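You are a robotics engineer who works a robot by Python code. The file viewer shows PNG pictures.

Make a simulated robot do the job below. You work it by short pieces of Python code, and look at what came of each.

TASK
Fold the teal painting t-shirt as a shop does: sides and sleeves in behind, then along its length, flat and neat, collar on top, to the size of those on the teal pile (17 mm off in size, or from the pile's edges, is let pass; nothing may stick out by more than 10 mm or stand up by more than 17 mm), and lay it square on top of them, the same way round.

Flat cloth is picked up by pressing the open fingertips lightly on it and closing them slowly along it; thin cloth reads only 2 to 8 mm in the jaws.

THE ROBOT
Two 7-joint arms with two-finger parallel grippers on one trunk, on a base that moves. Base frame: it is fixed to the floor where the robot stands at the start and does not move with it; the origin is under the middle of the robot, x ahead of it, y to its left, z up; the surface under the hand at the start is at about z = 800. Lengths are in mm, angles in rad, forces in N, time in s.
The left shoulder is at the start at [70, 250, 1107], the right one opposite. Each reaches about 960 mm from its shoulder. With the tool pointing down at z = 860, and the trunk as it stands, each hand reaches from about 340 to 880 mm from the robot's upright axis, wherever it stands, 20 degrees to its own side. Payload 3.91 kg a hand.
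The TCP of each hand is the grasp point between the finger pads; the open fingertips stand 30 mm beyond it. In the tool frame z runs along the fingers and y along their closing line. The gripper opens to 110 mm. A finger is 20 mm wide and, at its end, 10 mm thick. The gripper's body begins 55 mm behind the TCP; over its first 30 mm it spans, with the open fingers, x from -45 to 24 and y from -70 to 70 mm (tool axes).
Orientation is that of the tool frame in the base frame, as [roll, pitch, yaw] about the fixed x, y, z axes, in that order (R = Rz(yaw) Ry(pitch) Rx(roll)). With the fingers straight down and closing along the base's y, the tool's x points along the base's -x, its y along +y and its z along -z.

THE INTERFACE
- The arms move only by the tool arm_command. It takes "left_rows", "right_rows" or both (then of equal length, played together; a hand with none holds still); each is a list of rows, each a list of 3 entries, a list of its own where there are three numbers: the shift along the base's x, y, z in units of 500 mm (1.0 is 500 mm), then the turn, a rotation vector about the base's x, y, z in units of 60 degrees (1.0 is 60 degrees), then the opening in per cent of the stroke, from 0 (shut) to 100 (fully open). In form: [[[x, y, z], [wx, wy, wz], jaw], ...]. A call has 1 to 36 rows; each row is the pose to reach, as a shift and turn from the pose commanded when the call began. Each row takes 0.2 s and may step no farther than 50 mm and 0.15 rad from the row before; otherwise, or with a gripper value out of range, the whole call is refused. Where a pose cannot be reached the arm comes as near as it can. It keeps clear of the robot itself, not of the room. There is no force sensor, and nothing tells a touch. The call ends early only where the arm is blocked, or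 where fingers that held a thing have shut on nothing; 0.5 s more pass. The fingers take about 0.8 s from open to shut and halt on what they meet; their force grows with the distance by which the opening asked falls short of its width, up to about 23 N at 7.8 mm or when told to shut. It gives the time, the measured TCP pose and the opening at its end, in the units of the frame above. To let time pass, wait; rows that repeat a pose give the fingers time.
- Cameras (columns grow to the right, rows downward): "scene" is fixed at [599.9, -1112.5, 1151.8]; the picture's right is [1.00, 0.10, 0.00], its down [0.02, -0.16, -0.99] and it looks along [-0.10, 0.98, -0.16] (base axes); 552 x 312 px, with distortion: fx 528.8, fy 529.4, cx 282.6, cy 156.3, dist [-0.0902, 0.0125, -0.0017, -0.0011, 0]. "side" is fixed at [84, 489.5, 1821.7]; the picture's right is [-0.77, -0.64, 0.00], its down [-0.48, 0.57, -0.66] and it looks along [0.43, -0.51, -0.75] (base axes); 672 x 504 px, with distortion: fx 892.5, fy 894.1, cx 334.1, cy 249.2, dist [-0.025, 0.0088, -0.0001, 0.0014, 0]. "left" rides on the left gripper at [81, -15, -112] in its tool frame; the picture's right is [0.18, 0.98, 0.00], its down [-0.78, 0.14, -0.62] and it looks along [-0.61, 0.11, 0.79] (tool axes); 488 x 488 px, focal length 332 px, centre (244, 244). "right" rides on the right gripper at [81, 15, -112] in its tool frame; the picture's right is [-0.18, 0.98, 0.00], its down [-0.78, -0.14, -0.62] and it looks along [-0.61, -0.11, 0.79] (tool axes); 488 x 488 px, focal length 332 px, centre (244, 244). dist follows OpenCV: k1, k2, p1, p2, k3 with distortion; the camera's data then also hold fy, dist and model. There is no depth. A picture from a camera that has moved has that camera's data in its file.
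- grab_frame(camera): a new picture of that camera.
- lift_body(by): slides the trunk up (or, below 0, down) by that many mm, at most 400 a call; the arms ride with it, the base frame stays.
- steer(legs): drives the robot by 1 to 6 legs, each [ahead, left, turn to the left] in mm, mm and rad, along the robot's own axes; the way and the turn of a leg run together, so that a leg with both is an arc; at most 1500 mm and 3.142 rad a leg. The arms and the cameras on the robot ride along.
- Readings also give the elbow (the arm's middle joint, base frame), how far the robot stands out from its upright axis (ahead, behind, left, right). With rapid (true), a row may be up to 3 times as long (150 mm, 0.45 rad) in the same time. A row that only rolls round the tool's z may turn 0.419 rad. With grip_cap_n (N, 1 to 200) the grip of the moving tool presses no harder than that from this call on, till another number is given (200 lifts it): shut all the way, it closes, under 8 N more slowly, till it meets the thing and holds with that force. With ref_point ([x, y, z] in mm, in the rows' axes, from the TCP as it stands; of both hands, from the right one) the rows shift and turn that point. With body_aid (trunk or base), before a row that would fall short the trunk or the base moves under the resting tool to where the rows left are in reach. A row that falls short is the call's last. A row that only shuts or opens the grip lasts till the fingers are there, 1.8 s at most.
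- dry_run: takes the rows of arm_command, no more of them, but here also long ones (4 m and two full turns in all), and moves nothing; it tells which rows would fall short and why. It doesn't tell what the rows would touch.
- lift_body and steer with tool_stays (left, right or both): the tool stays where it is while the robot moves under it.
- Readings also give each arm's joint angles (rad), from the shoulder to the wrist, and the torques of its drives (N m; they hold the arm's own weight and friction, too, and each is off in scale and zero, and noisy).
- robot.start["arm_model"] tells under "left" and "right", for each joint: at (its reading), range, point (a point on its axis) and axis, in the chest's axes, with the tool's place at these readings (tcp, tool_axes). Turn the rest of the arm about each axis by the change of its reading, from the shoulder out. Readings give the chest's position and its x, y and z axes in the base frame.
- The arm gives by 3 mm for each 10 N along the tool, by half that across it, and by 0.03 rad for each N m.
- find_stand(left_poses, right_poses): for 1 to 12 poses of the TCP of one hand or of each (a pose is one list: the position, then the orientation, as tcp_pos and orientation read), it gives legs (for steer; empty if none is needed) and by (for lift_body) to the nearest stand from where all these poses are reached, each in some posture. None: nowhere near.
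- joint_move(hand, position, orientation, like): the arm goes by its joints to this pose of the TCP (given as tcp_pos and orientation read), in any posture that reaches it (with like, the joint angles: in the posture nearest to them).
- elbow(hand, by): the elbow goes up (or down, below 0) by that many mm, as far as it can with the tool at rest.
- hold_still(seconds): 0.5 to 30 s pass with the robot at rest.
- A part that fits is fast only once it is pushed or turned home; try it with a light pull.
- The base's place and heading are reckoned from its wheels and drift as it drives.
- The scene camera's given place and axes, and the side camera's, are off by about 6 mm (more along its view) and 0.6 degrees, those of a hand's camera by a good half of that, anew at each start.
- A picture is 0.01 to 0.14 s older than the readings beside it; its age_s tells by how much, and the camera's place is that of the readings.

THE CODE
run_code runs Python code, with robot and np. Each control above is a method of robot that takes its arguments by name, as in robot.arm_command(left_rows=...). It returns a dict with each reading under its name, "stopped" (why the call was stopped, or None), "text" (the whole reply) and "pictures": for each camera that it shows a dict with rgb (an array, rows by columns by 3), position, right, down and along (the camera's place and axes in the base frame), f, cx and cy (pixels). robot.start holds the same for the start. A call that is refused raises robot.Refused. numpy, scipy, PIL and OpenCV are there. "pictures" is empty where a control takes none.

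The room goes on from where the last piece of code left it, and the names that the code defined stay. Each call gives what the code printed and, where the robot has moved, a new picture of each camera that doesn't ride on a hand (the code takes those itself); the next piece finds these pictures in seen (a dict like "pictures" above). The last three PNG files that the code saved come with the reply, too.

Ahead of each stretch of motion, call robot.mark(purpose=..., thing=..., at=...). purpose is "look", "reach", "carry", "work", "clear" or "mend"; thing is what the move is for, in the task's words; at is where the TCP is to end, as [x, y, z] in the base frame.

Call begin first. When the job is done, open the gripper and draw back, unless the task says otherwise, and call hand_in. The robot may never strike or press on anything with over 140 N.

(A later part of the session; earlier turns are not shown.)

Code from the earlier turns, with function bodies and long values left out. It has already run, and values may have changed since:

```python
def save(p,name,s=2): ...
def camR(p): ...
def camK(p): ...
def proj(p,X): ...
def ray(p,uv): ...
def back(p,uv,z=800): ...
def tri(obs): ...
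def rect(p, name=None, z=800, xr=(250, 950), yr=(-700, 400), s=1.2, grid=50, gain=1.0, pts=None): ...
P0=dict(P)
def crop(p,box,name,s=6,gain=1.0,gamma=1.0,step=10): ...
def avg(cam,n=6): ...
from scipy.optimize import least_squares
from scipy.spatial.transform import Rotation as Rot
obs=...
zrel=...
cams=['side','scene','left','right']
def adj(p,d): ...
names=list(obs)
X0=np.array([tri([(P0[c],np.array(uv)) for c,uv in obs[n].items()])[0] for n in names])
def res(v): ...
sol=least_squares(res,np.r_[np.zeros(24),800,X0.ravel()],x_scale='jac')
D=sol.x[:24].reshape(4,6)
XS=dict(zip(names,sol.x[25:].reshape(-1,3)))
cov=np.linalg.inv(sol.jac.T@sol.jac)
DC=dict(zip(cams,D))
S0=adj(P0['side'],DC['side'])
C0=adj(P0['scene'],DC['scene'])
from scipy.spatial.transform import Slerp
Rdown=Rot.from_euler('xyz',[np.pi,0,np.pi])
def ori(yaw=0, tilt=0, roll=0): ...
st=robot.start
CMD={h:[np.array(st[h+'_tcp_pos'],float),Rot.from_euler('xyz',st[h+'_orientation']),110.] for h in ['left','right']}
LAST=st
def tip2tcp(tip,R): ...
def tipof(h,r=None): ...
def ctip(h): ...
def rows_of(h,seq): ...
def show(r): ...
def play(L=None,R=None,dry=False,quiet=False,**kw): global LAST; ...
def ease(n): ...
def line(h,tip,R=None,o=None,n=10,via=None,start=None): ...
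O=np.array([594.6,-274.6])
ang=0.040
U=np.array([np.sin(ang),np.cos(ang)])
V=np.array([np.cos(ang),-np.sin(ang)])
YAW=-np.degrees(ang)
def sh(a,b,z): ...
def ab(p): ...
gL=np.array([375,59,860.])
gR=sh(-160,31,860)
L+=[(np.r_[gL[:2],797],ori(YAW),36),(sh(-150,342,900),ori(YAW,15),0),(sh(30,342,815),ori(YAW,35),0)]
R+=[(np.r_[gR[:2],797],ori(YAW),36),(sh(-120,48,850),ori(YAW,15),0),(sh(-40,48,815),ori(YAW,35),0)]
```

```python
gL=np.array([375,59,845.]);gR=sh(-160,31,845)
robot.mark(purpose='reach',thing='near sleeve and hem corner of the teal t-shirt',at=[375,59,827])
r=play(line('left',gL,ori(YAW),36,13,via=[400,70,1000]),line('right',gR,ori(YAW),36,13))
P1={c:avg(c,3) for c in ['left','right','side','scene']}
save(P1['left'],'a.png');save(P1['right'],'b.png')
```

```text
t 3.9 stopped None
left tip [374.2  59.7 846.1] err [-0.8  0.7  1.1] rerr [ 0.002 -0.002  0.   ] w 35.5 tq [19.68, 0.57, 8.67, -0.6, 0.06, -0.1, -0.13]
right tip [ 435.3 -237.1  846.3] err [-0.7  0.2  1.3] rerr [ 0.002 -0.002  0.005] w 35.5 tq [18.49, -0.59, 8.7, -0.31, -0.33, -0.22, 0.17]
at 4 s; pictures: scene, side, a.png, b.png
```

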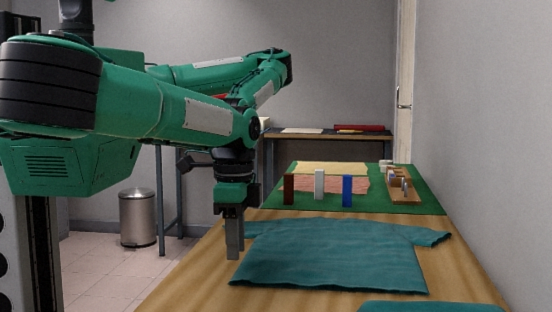

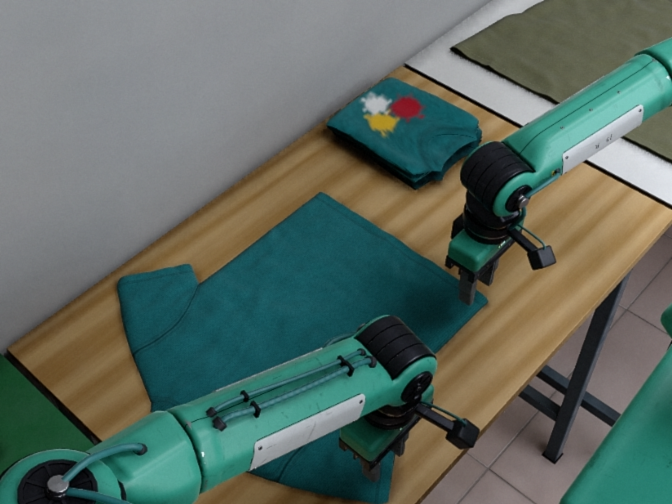

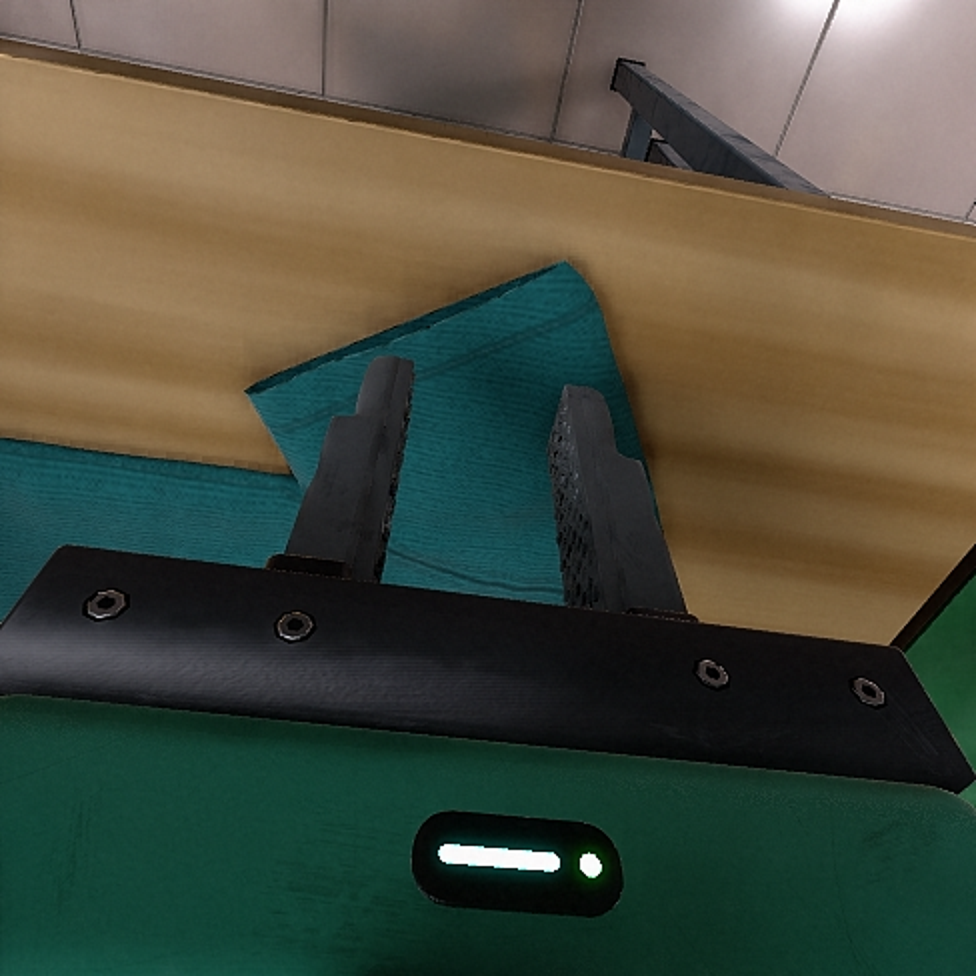

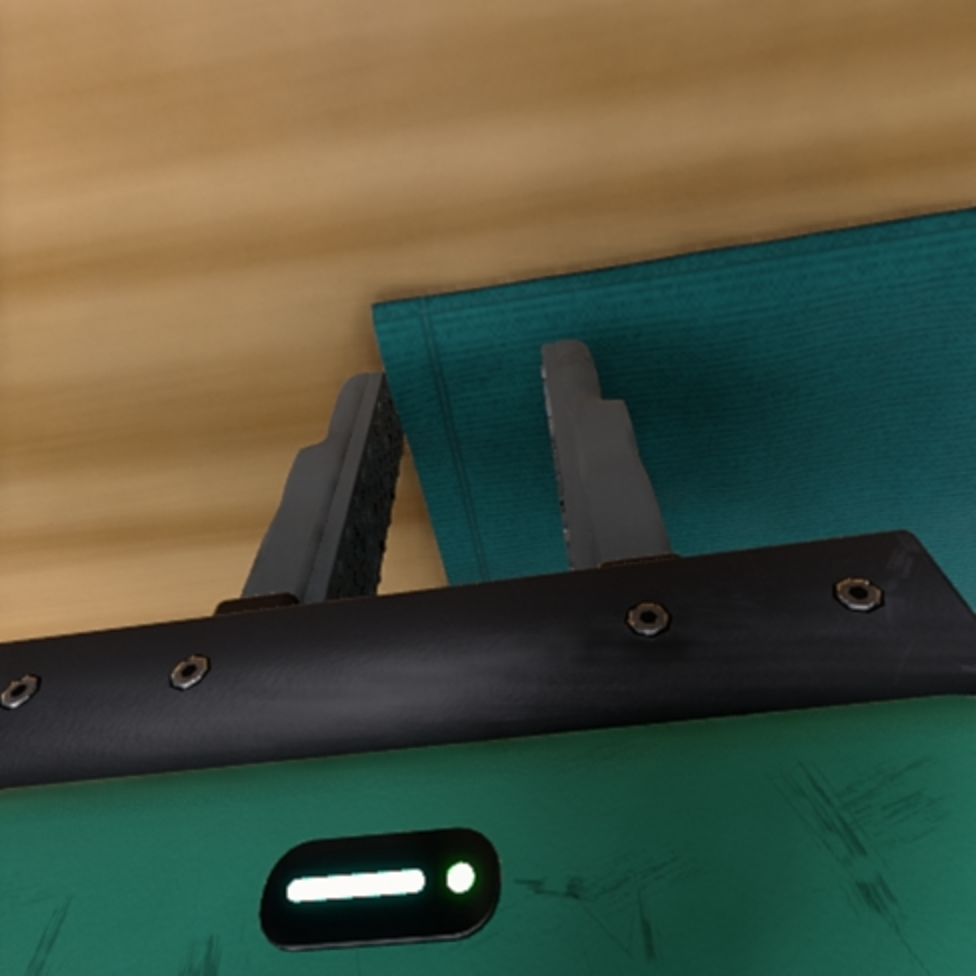

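```python
def toolpts(r,h,w):
    R=Rot.from_euler('xyz',r[h+'_orientation']);p=np.array(r[h+'_tcp_pos'])
    return np.array([p+R.apply([sx*10,sy*w/2,30]) for sy in (-1,1) for sx in (1,-1)])
for h in ['left','right']:
    print(h,proj(P0[h],toolpts(st,h,109.9)).round(1).tolist(),proj(P1[h],toolpts(LAST,h,35.5)).round(1).tolist())
crop(P1['left'],(160,115,340,250),'a.png',7,1.6,0.7)
crop(P1['right'],(150,135,330,250),'b.png',7,1.4,0.7)
print(tri([(P0['right'],np.array([244.6,90.3])),(P1['right'],np.array([186,152]))]))
for z in (793,797,801):
    print(z,back(P1['right'],(186,152),z).round(1),back(P1['left'],(282.5,130.5),z).round(1),back(P1['left'],(122,195.5),z).round(1))
print(LAST['chest position'],LAST['chest axes'],LAST['trunk travel left (down, up)'])
```

```text
left [[129.2, 159.7], [130.4, 197.6], [358.5, 197.6], [343.7, 230.3]] [[210.6, 173.8], [205.9, 209.9], [284.8, 186.0], [274.9, 220.4]]
right [[128.8, 197.8], [143.6, 230.5], [357.9, 160.1], [356.6, 198.0]] [[202.2, 186.0], [212.1, 220.2], [276.1, 173.7], [280.9, 209.6]]
(array([ 421.87599102, -268.006258  ,  804.06664722]), [array([0.4, 0.4]), array([-0.8, -0.8])])
793 [ 426.5 -270.6  793. ] [356.5  80.  793. ] [414.1 -17.  793. ]
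797 [ 425.  -269.6  797. ] [355.2  79.4 797. ] [411.6 -15.7 797. ]
801 [ 423.6 -268.5  801. ] [353.9  78.7 801. ] [409.1 -14.3 801. ]
[3.8, -0.7, 1106.5] [[1.0, 0.0, -0.0035], [0.0, 1.0, 0.0007], [0.0035, -0.0007, 1.0]] [-542.0, 398.0]
at 4 s; pictures: a.png, b.png
```

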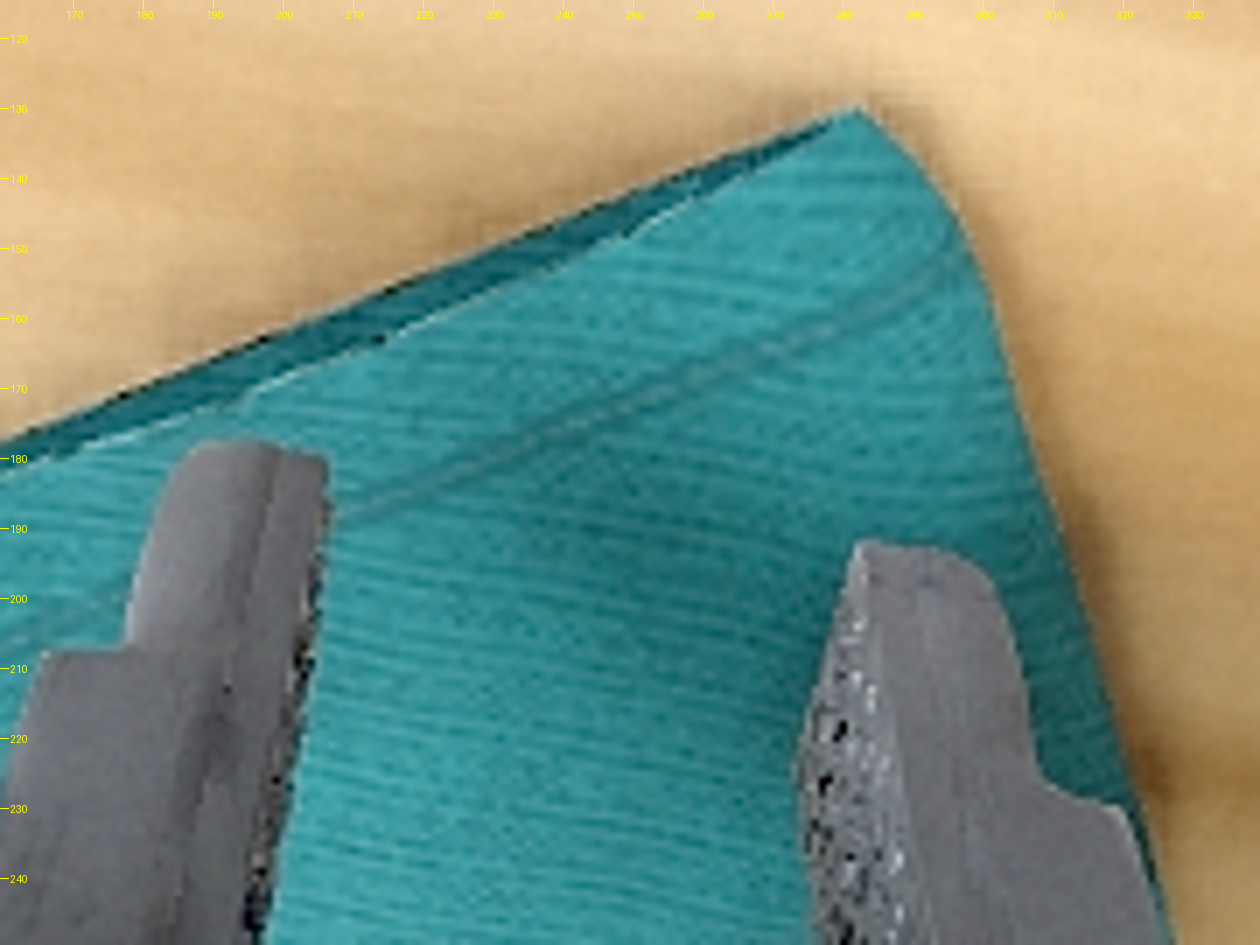

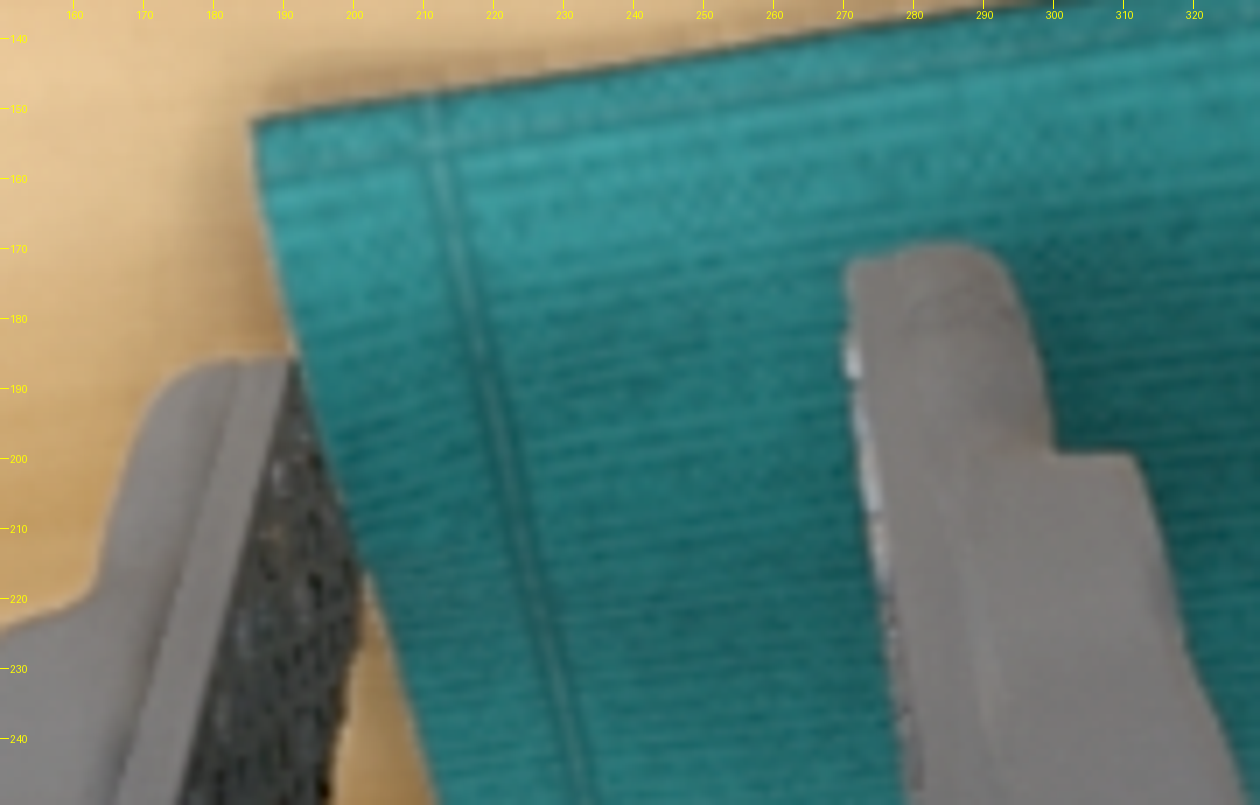

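```python
def pose_of(r,h): return np.array(r[h+'_tcp_pos'],float),Rot.from_euler('xyz',r[h+'_orientation'])
VIEWS={'side':('side',P0['side'],None),'scene':('scene',P0['scene'],None),
 'left':('left',P0['left'],pose_of(st,'left')),'right':('right',P0['right'],pose_of(st,'right')),
 'left1':('left',P1['left'],pose_of(LAST,'left')),'right1':('right',P1['right'],pose_of(LAST,'right'))}
obs['hemN']['right1']=(185.5,151.8);obs['slNtip']['left1']=(282,130);obs['slNlo']['left1']=(121.8,195.3)
obs['slFtip']['side']=(120,277.5);obs['tabFL']['side']=(5,352)
obs['shF'].pop('left');obs['shF']['scene']=(392,222.5)
FING=[('left',109.9,-1,(127.3,166.8)),('left',109.9,1,(353.8,204.3)),('left1',35.5,-1,(206,179.5)),('left1',35.5,1,(282,192)),
      ('right',109.9,-1,(116,197.8)),('right',109.9,1,(353.2,159)),('right1',35.5,-1,(191,185.5)),('right1',35.5,1,(270.5,171.5))]
def hadj(p,pose,d,e=np.zeros(3)):
    R=pose[1];return adj(p,np.r_[R.apply(d[:3])+e,R.apply(d[3:])])
def solveBA():
    global DC,XS,EH,EV,ZT
    names=list(obs);hv=[k for k in VIEWS if VIEWS[k][2] is not None]
    X0=np.array([XS[n] if n in XS else tri([(VIEWS[c][1],np.array(uv)) for c,uv in obs[n].items()])[0] for n in names])
    def unpack(v):
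        D=dict(zip(cams,v[:24].reshape(4,6)));EH={'left':v[26:29],'right':v[29:32]}
        EV=dict(zip(hv,v[32:32+6*len(hv)].reshape(-1,6)));X=v[32+6*len(hv):].reshape(-1,3);return D,v[24],v[25],EH,EV,X
    def res(v):
        D,zt,dw,EH,EV,X=unpack(v);r=[];Q={}
        for k,(c,p,pose) in VIEWS.items():
            Q[k]=adj(p,D[c]) if pose is None else adj(hadj(p,pose,D[c],EH[c]),EV[k])
        for n,x in zip(names,X):
            for c,uv in obs[n].items(): r+=list((proj(Q[c],x)-uv)/0.8)
            if n in zrel: r.append((x[2]-zt-zrel[n])/1.5)
        for k,w,sy,uv in FING:
            c,p,pose=VIEWS[k];r+=list((proj(hadj(p,pose,D[c]),pose[0]+pose[1].apply([10,sy*(w+dw)/2,30]))-uv)/1.0)
        for i,c in enumerate(cams):
            s=(5,0.007) if i<2 else (3,0.005)
            r+=list(D[c][:3]/s[0])+list(D[c][3:]/s[1])
        for h in EH:r+=list(EH[h]/2.)
        for k in hv:r+=list(EV[k][:3]/1.3)+list(EV[k][3:]/0.003)
        r+=[(zt-800)/10,dw/2]
        return np.array(r)
    sol=least_squares(res,np.r_[np.zeros(24),800,0,np.zeros(6+6*len(hv)),X0.ravel()],x_scale='jac',loss='soft_l1',f_scale=2)
    DC,ZT,dw,EH,EV,X=unpack(sol.x);XS=dict(zip(names,X))
    print('cost',sol.cost,'zt',ZT,'dw',dw,{k:v.round(1) for k,v in EH.items()},{k:v[:3].round(1) for k,v in EV.items()})
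    for c in cams:print(c,DC[c].round(4))
    print({n:XS[n].round(1).tolist() for n in names})
solveBA()
def cam(c,n=3):
    ps=[robot.grab_frame(camera=c) for i in range(n)]
    p=dict(ps[-1]['pictures'][c]);p['rgb']=np.mean([q['pictures'][c]['rgb'].astype(float) for q in ps],0).round().astype(np.uint8)
    q=adj(p,DC[c]) if c in('side','scene') else hadj(p,pose_of(LAST,c),DC[c])
    q['raw']=p;q['pose']=None if c in('side','scene') else pose_of(LAST,c);return q
pl=hadj(P1['left'],pose_of(LAST,'left'),DC['left']);pr=hadj(P1['right'],pose_of(LAST,'right'),DC['right'])
rect(pl,'a.png',z=ZT+3,xr=(320,480),yr=(-40,140),s=4,gain=1.5,grid=20,pts=toolpts(LAST,'left',36))
rect(pr,'b.png',z=ZT+3,xr=(390,520),yr=(-310,-150),s=4,gain=1.5,grid=20,pts=toolpts(LAST,'right',36))
```

```text
cost 20.305397658438928 zt 797.3234340896133 dw 1.790219419826857 {'left': array([-1.6, -2.5, -0.2]), 'right': array([ 1.6,  0.5, -0.1])} {'left': array([ 0.1, -0.6,  0.5]), 'right': array([ 0.5, -0.1, -0. ]), 'left1': array([-0.8, -0.3, -0.6]), 'right1': array([ 0.1,  0.3, -0. ])}
side [-2.1863e+00  4.5978e+00  2.6787e+00  1.8000e-03  6.0000e-04 -1.0000e-04]
scene [ 1.9431e+00  7.0036e+00  2.2960e-01  4.3000e-03 -3.0000e-04 -4.1000e-03]
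left [ 4.8631e+00  1.2343e+00 -2.0880e+00  2.3000e-03 -1.0000e-03  1.2000e-03]
right [-2.2061e+00  3.1493e+00  2.7168e+00 -2.2000e-03 -2.0000e-03 -1.7000e-03]
{'hemN': [427.6, -264.0, 799.2], 'hemF': [762.1, -279.3, 799.0], 'slNlo': [402.1, -16.8, 801.4], 'slNtip': [347.1, 76.6, 800.3], 'slFlo': [810.1, -33.8, 801.9], 'slFtip': [869.3, 53.2, 802.2], 'colN': [558.0, 181.1, 801.3], 'colF': [665.1, 176.8, 801.4], 'pileB': [645.8, -381.6, 800.2], 'pileBc': [623.6, -423.1, 804.9], 'pileTc': [628.4, -425.9, 820.7], 'tabFL': [897.0, 242.5, 795.6], 'apF': [774.5, -16.2, 798.8], 'apN': [435.7, -6.6, 800.1], 'shN': [470.3, 142.7, 800.5], 'shF': [750.3, 132.2, 801.5]}
at 4 s; pictures: a.png, b.png
```

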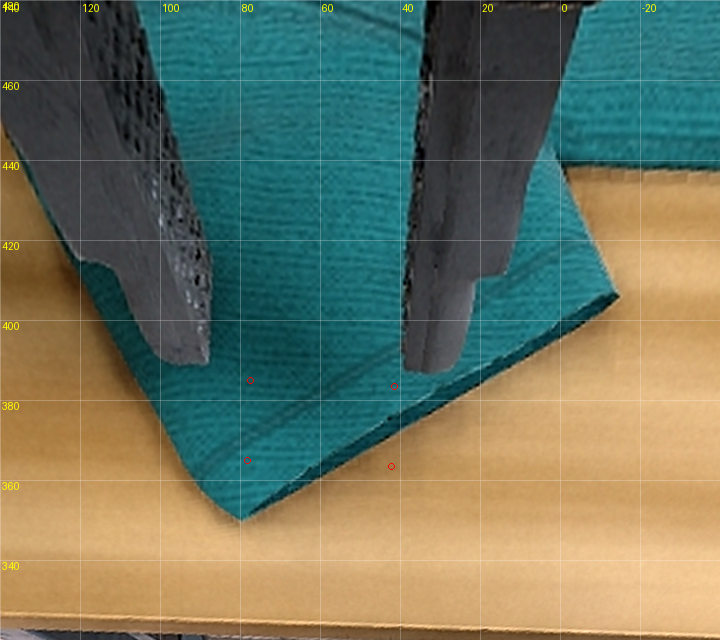

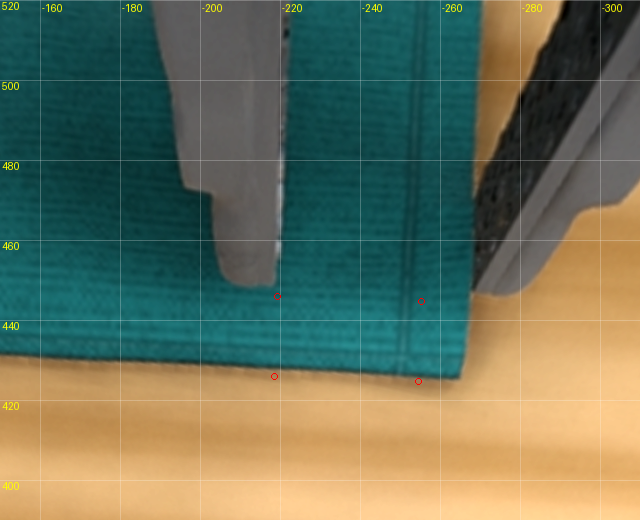

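```python
def jac(h,r):
    m=robot.start['arm_model'][h];q=np.array(r[h+'_joint angles'])-np.array(m['at'])
    pts=np.array(m['point'],float);ax=np.array(m['axis'],float);t=np.array(m['tcp'],float)
    for i in range(7):
        R=Rot.from_rotvec(ax[i]/np.linalg.norm(ax[i])*q[i])
        if i<6: pts[i+1:]=pts[i]+R.apply(pts[i+1:]-pts[i]);ax[i+1:]=R.apply(ax[i+1:])
        t=pts[i]+R.apply(t-pts[i])
    return np.cross(ax,t-pts).T/1000
def fz(h,r,r0):
    J=jac(h,r);d=np.array(r[h+'_joint torques'])-np.array(r0[h+'_joint torques'])
    return -(J[2]@d)/(J[2]@J[2])
gL=np.array([378.5,64,806.]);gR=np.array([437,-236,806.])
robot.mark(purpose='reach',thing='near sleeve and hem corner of the teal t-shirt',at=[378.5,64,828])
r0=play(line('left',gL,n=4),line('right',gR,n=4))
print(jac('left',r0)[2].round(2),jac('right',r0)[2].round(2))
for z in (803,800.5):
    r=play([(np.r_[gL[:2],z],ori(YAW),36)],[(np.r_[gR[:2],z],ori(YAW),36)])
    print(z,fz('left',r,r0),fz('right',r,r0))
```

```text
t 5.2 stopped None
left tip [377.   64.8 806.6] err [-1.5  0.8  0.6] rerr [ 0.002 -0.     0.001] w 35.5 tq [19.18, -0.14, 8.89, 1.19, -0.09, 0.1, -0.13]
right tip [ 436.2 -235.6  806.4] err [-0.8  0.4  0.4] rerr [ 0.002 -0.002  0.003] w 35.5 tq [18.14, 0.23, 8.41, 1.11, -0.38, -0.32, 0.21]
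[ 0.31  0.02  0.3   0.03 -0.   -0.    0.  ] [ 0.36  0.    0.31  0.04 -0.   -0.   -0.  ]
t 5.6 stopped None
left tip [378.   64.3 804.3] err [-0.5  0.3  1.3] rerr [ 0.002 -0.     0.   ] w 35.5 tq [19.05, 0.41, 8.96, 0.63, -0.11, -0.07, -0.15]
right tip [ 436.1 -235.4  804.5] err [-0.9  0.6  1.5] rerr [ 0.002 -0.002  0.003] w 35.5 tq [18.63, 0.55, 8.23, 1.02, -0.23, -0.23, 0.2]
803 0.1432250498176481 -0.5125590146460248
t 6.1 stopped None
left tip [377.4  64.6 803. ] err [-1.1  0.6  2.5] rerr [-0.001 -0.002  0.   ] w 35.5 tq [18.5, 1.0, 7.25, 1.05, 0.03, 0.1, -0.14]
right tip [ 435.9 -235.4  803.8] err [-1.1  0.6  3.3] rerr [ 0.001 -0.005  0.003] w 35.5 tq [14.95, 0.37, 6.09, 0.15, -0.29, -0.22, 0.2]
800.5 3.6695445172557575 8.316082971480077
at 6 s; pictures: scene, side
```

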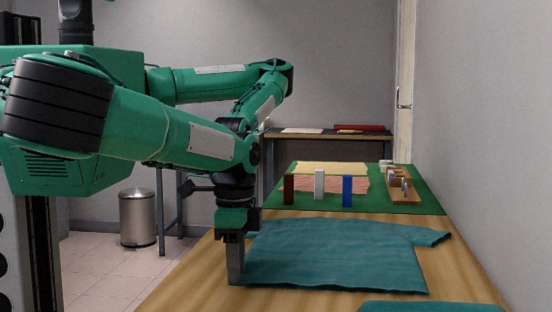

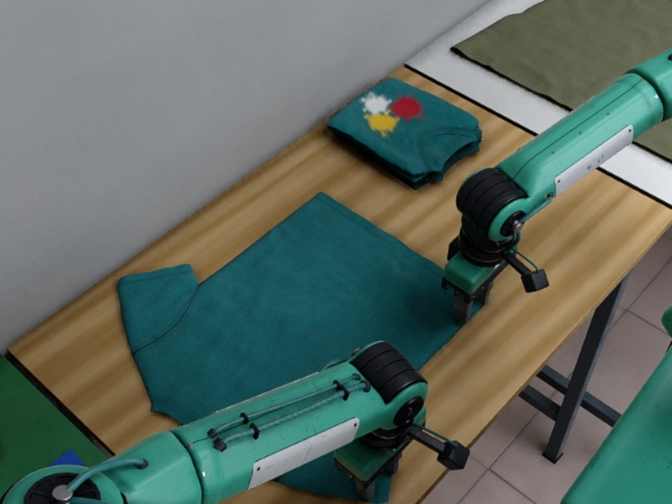

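```python
robot.mark(purpose='work',thing='pinch the near side of the teal t-shirt',at=[378.5,64,830])
ops=[31,26,21,16,12,6,0,0]
L=[(np.r_[gL[:2],800.5],ori(YAW),o) for o in ops]
R=[(np.r_[gR[:2]+U*(36-max(o,5))/2,801.2],ori(YAW),o) for o in ops]
r=play(L,R)
save(cam('left'),'a.png');save(cam('right'),'b.png');save(cam('side'),'c.png')
```

```text
t 13.1 stopped None
left tip [377.3  64.8 803. ] err [-1.2  0.8  2.5] rerr [-0.004 -0.004 -0.001] w 3.7 tq [18.66, 0.29, 8.04, 1.62, 0.15, -0.02, -0.21]
right tip [ 436.7 -220.5  804.1] err [-1.  -0.   2.9] rerr [-0.001 -0.002 -0.002] w 6.3 tq [16.98, 0.53, 7.19, 0.84, -0.2, -0.52, 0.15]
at 13 s; pictures: scene, side, a.png, b.png, c.png
```

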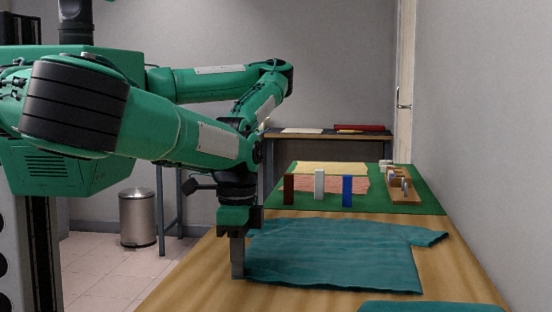

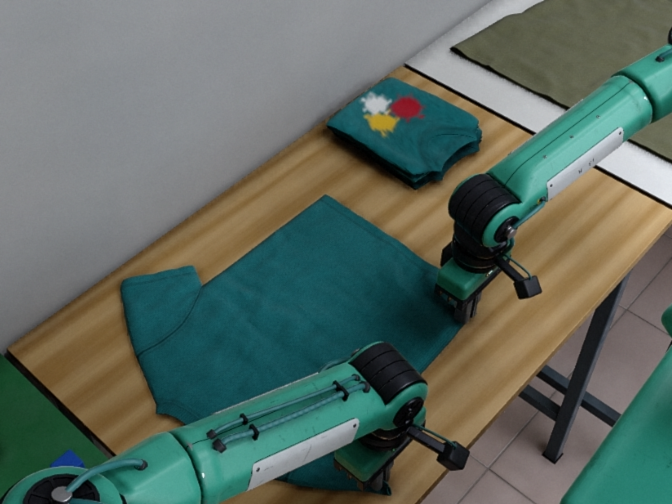

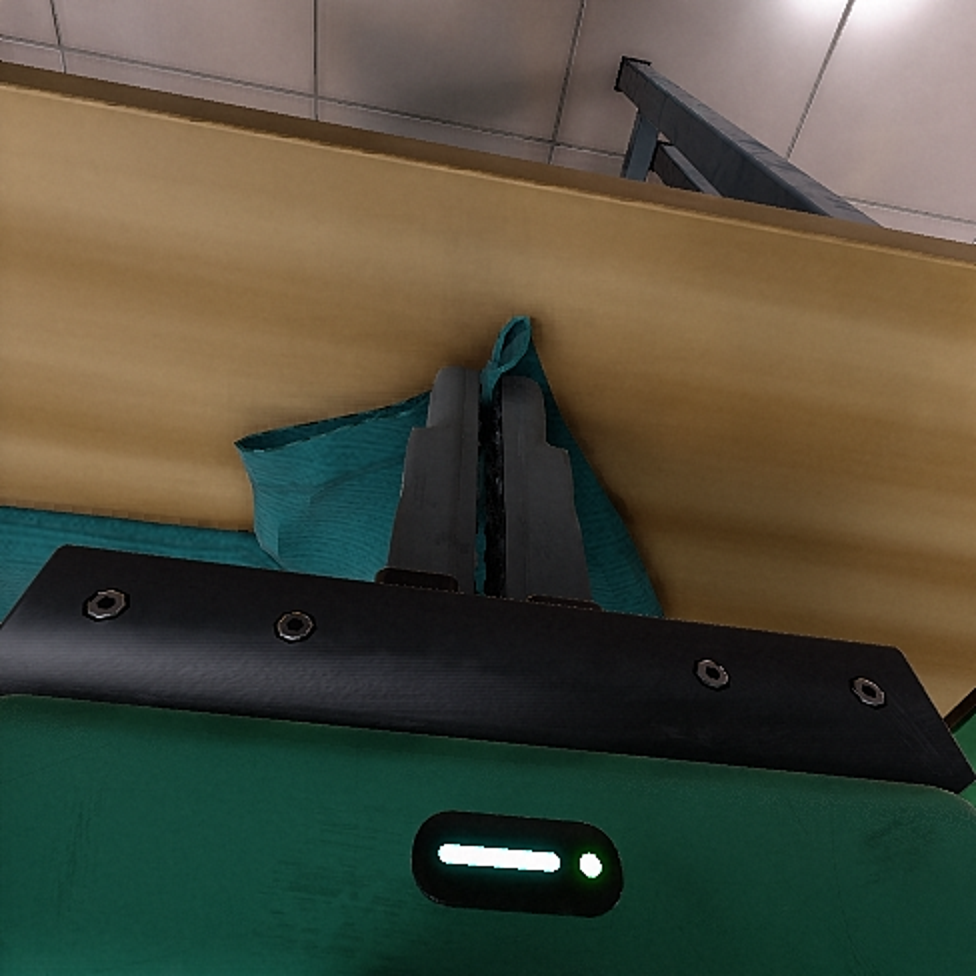

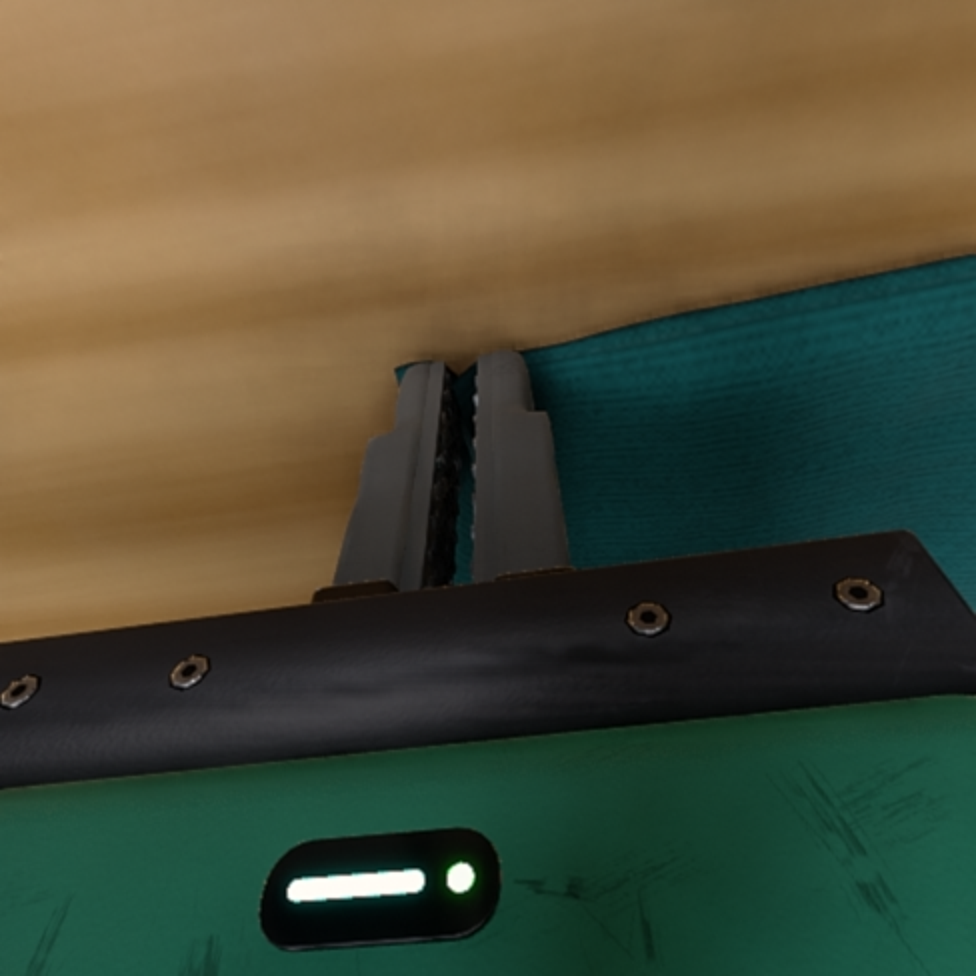

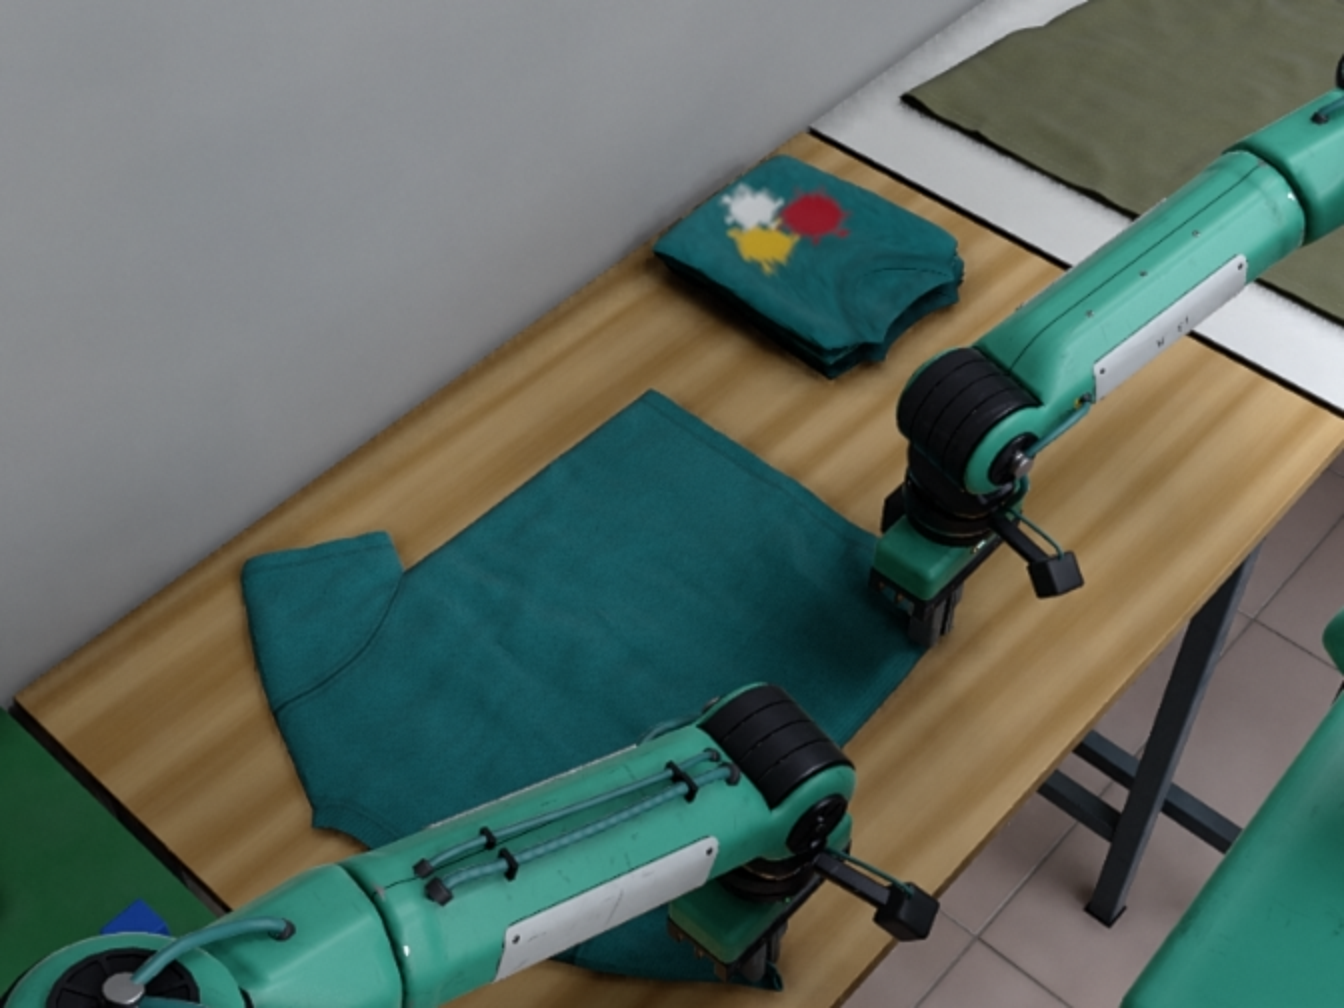

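```python
s=cam('side');c=cam('scene')
rect(s,'a.png',z=802,xr=(300,920),yr=(-340,260),s=1.7,gain=1.4,grid=50)
crop(c,(200,200,520,312),'b.png',4,1.1,0.8,20)
for n,uv in [('hemF',(325.5,194.5)),('apF',(201,286)),('colF',(156.5,413)),('tipF',(121.5,281))]:
    print(n,back(s,uv,801).round(1),ab(back(s,uv,801)).round(1))
for n in XS:print(n,ab(XS[n]).round(1),end='; ')
```

```text
hemF [ 749.1 -278.   801. ] [154.5   2.8]
apF [766.9 -15.  801. ] [161.8 266.2]
colF [657.5 174.1 801. ] [ 44.9 450.9]
tipF [864.5  54.4 801. ] [256.5 339.5]
hemN [-167.3    3.9]; hemF [167.5   2. ]; slNlo [-202.7  249.9]; slNtip [-261.3  341.1]; slFlo [205.7 249.2]; slFtip [261.4 338.5]; colN [-54.8 453.9]; colF [ 52.4 453.9]; pileB [  55.5 -104.9]; pileBc [  35.  -147.2]; pileTc [  39.8 -149.8]; tabFL [281.4 528.8]; apF [169.4 265.4]; apN [-169.5  261.4]; shN [-140.9  412. ]; shF [139.3 412.7];
at 13 s; pictures: a.png, b.png
```

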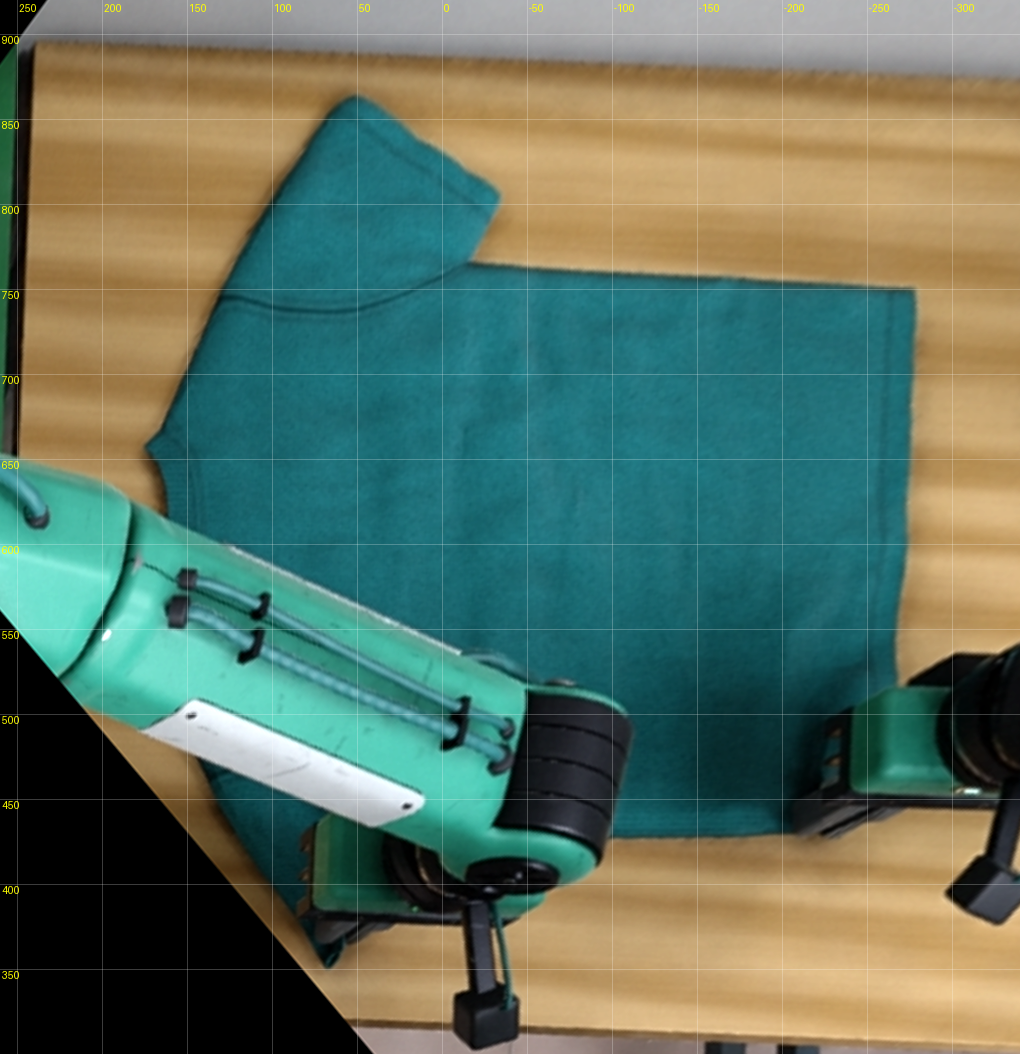

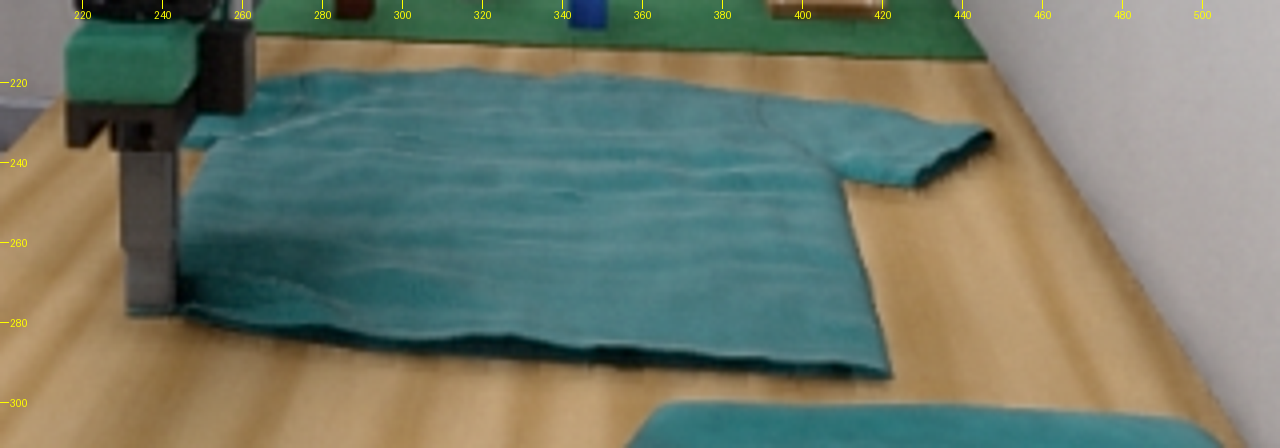

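```python
def setframe(o,a):
    global O,U,V,YAW,ang
    O=np.array(o,float);ang=a;U=np.array([np.sin(a),np.cos(a)]);V=np.array([np.cos(a),-np.sin(a)]);YAW=-np.degrees(a)
setframe([581.5,-269.5],0.052)
def arc(h,a_m,a_end,H,z_end,tilt0,tilt1,n,b_end=None,th_end=np.pi,yaw=None):
    p=ctip(h);a0,b0=ab(p);b_end=b0 if b_end is None else b_end;out=[]
    for s in ease(n):
        th=s*th_end;f=th/np.pi
        a=a_m+(a0-a_m)*np.cos(th) if th<np.pi/2 else a_m-(a_end-a_m)*np.cos(th)
        z=p[2]+(z_end-p[2])*f+H*np.sin(th)
        out.append((sh(a,b0+(b_end-b0)*f,z),ori(YAW if yaw is None else yaw,tilt0+(tilt1-tilt0)*min(1,s*1.1)),0))
    return out
print(ab(ctip('left')),ab(ctip('right')))
L=arc('left',-94,18,100,818,0,35,20,th_end=np.pi*0.93);R=arc('right',-94,-52,42,815,0,45,20,th_end=np.pi*0.93)
print(L[-1][0],R[-1][0])
r=play(L,R,dry=True)
if 'every row is in reach' in r['text']:
    robot.mark(purpose='work',thing='fold the near side and sleeve of the teal t-shirt in',at=list(map(float,tip2tcp(*L[-1][:2]))))
    play(L,R)
    s=cam('side');save(cam('left'),'a.png');save(cam('right'),'b.png');rect(s,'c.png',z=802,xr=(300,920),yr=(-340,260),s=1.7,gain=1.4,grid=50)
```

```text
[-220.05979143  322.49796619] [-146.2318906    41.44298807]
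[613.54433041  51.76666652 838.58932414] [ 530.7142237  -225.35767457  823.19601614]
every row is in reach
t 17.7 stopped None
left tip [613.   51.8 839.6] err [-0.6 -0.   1. ] rerr [-0.001 -0.002  0.   ] w 3.7 tq [28.52, 1.58, 8.57, -1.12, 0.16, -0.36, -0.26]
right tip [ 529.7 -225.1  824.1] err [-1.   0.3  0.9] rerr [-0.004 -0.001 -0.004] w 3.3 tq [27.3, 2.25, 9.23, -1.58, -0.05, 0.39, 0.09]
at 18 s; pictures: scene, side, a.png, b.png, c.png
```

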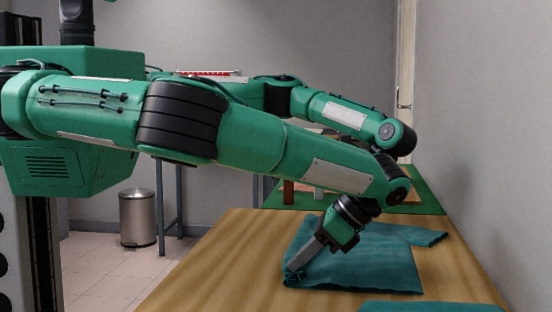

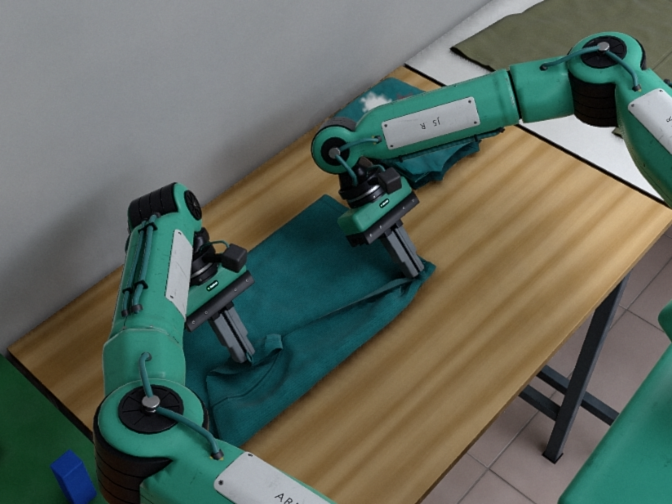

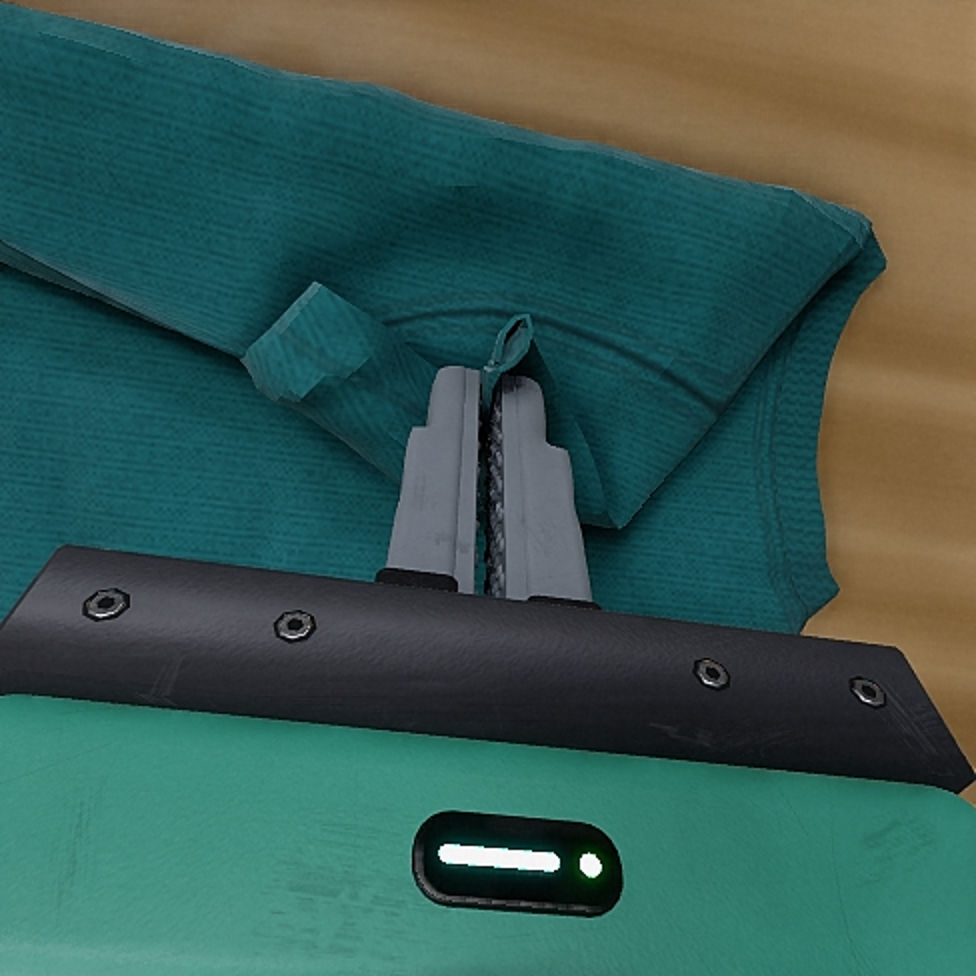

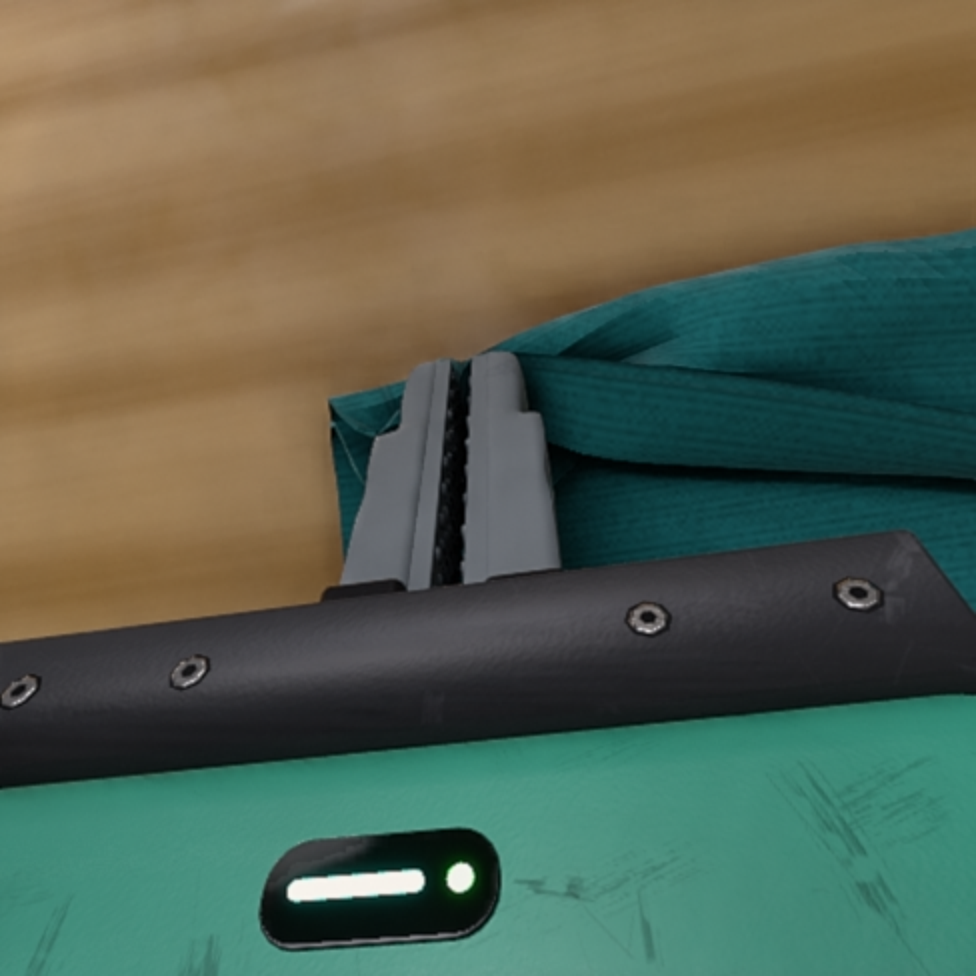

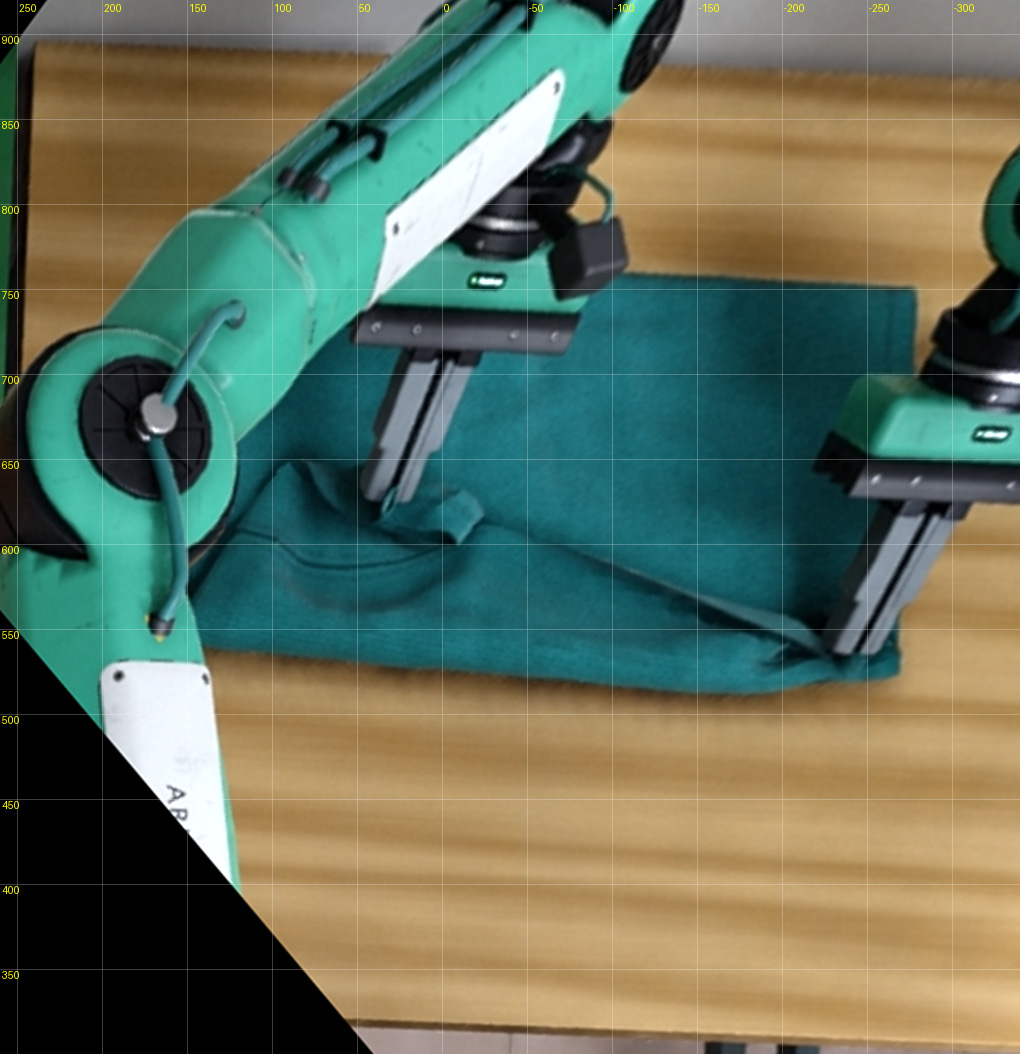

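```python
c=cam('scene');crop(c,(265,200,385,305),'a.png',10,1.3,0.7,10)
crop(s,(190,240,450,460),'b.png',5,1.5,0.8,20)
pl=cam('left');rect(pl,'c.png',z=808,xr=(480,700),yr=(-80,220),s=4,gain=1.6,grid=20)
```

```text
at 18 s; pictures: a.png, b.png, c.png
```

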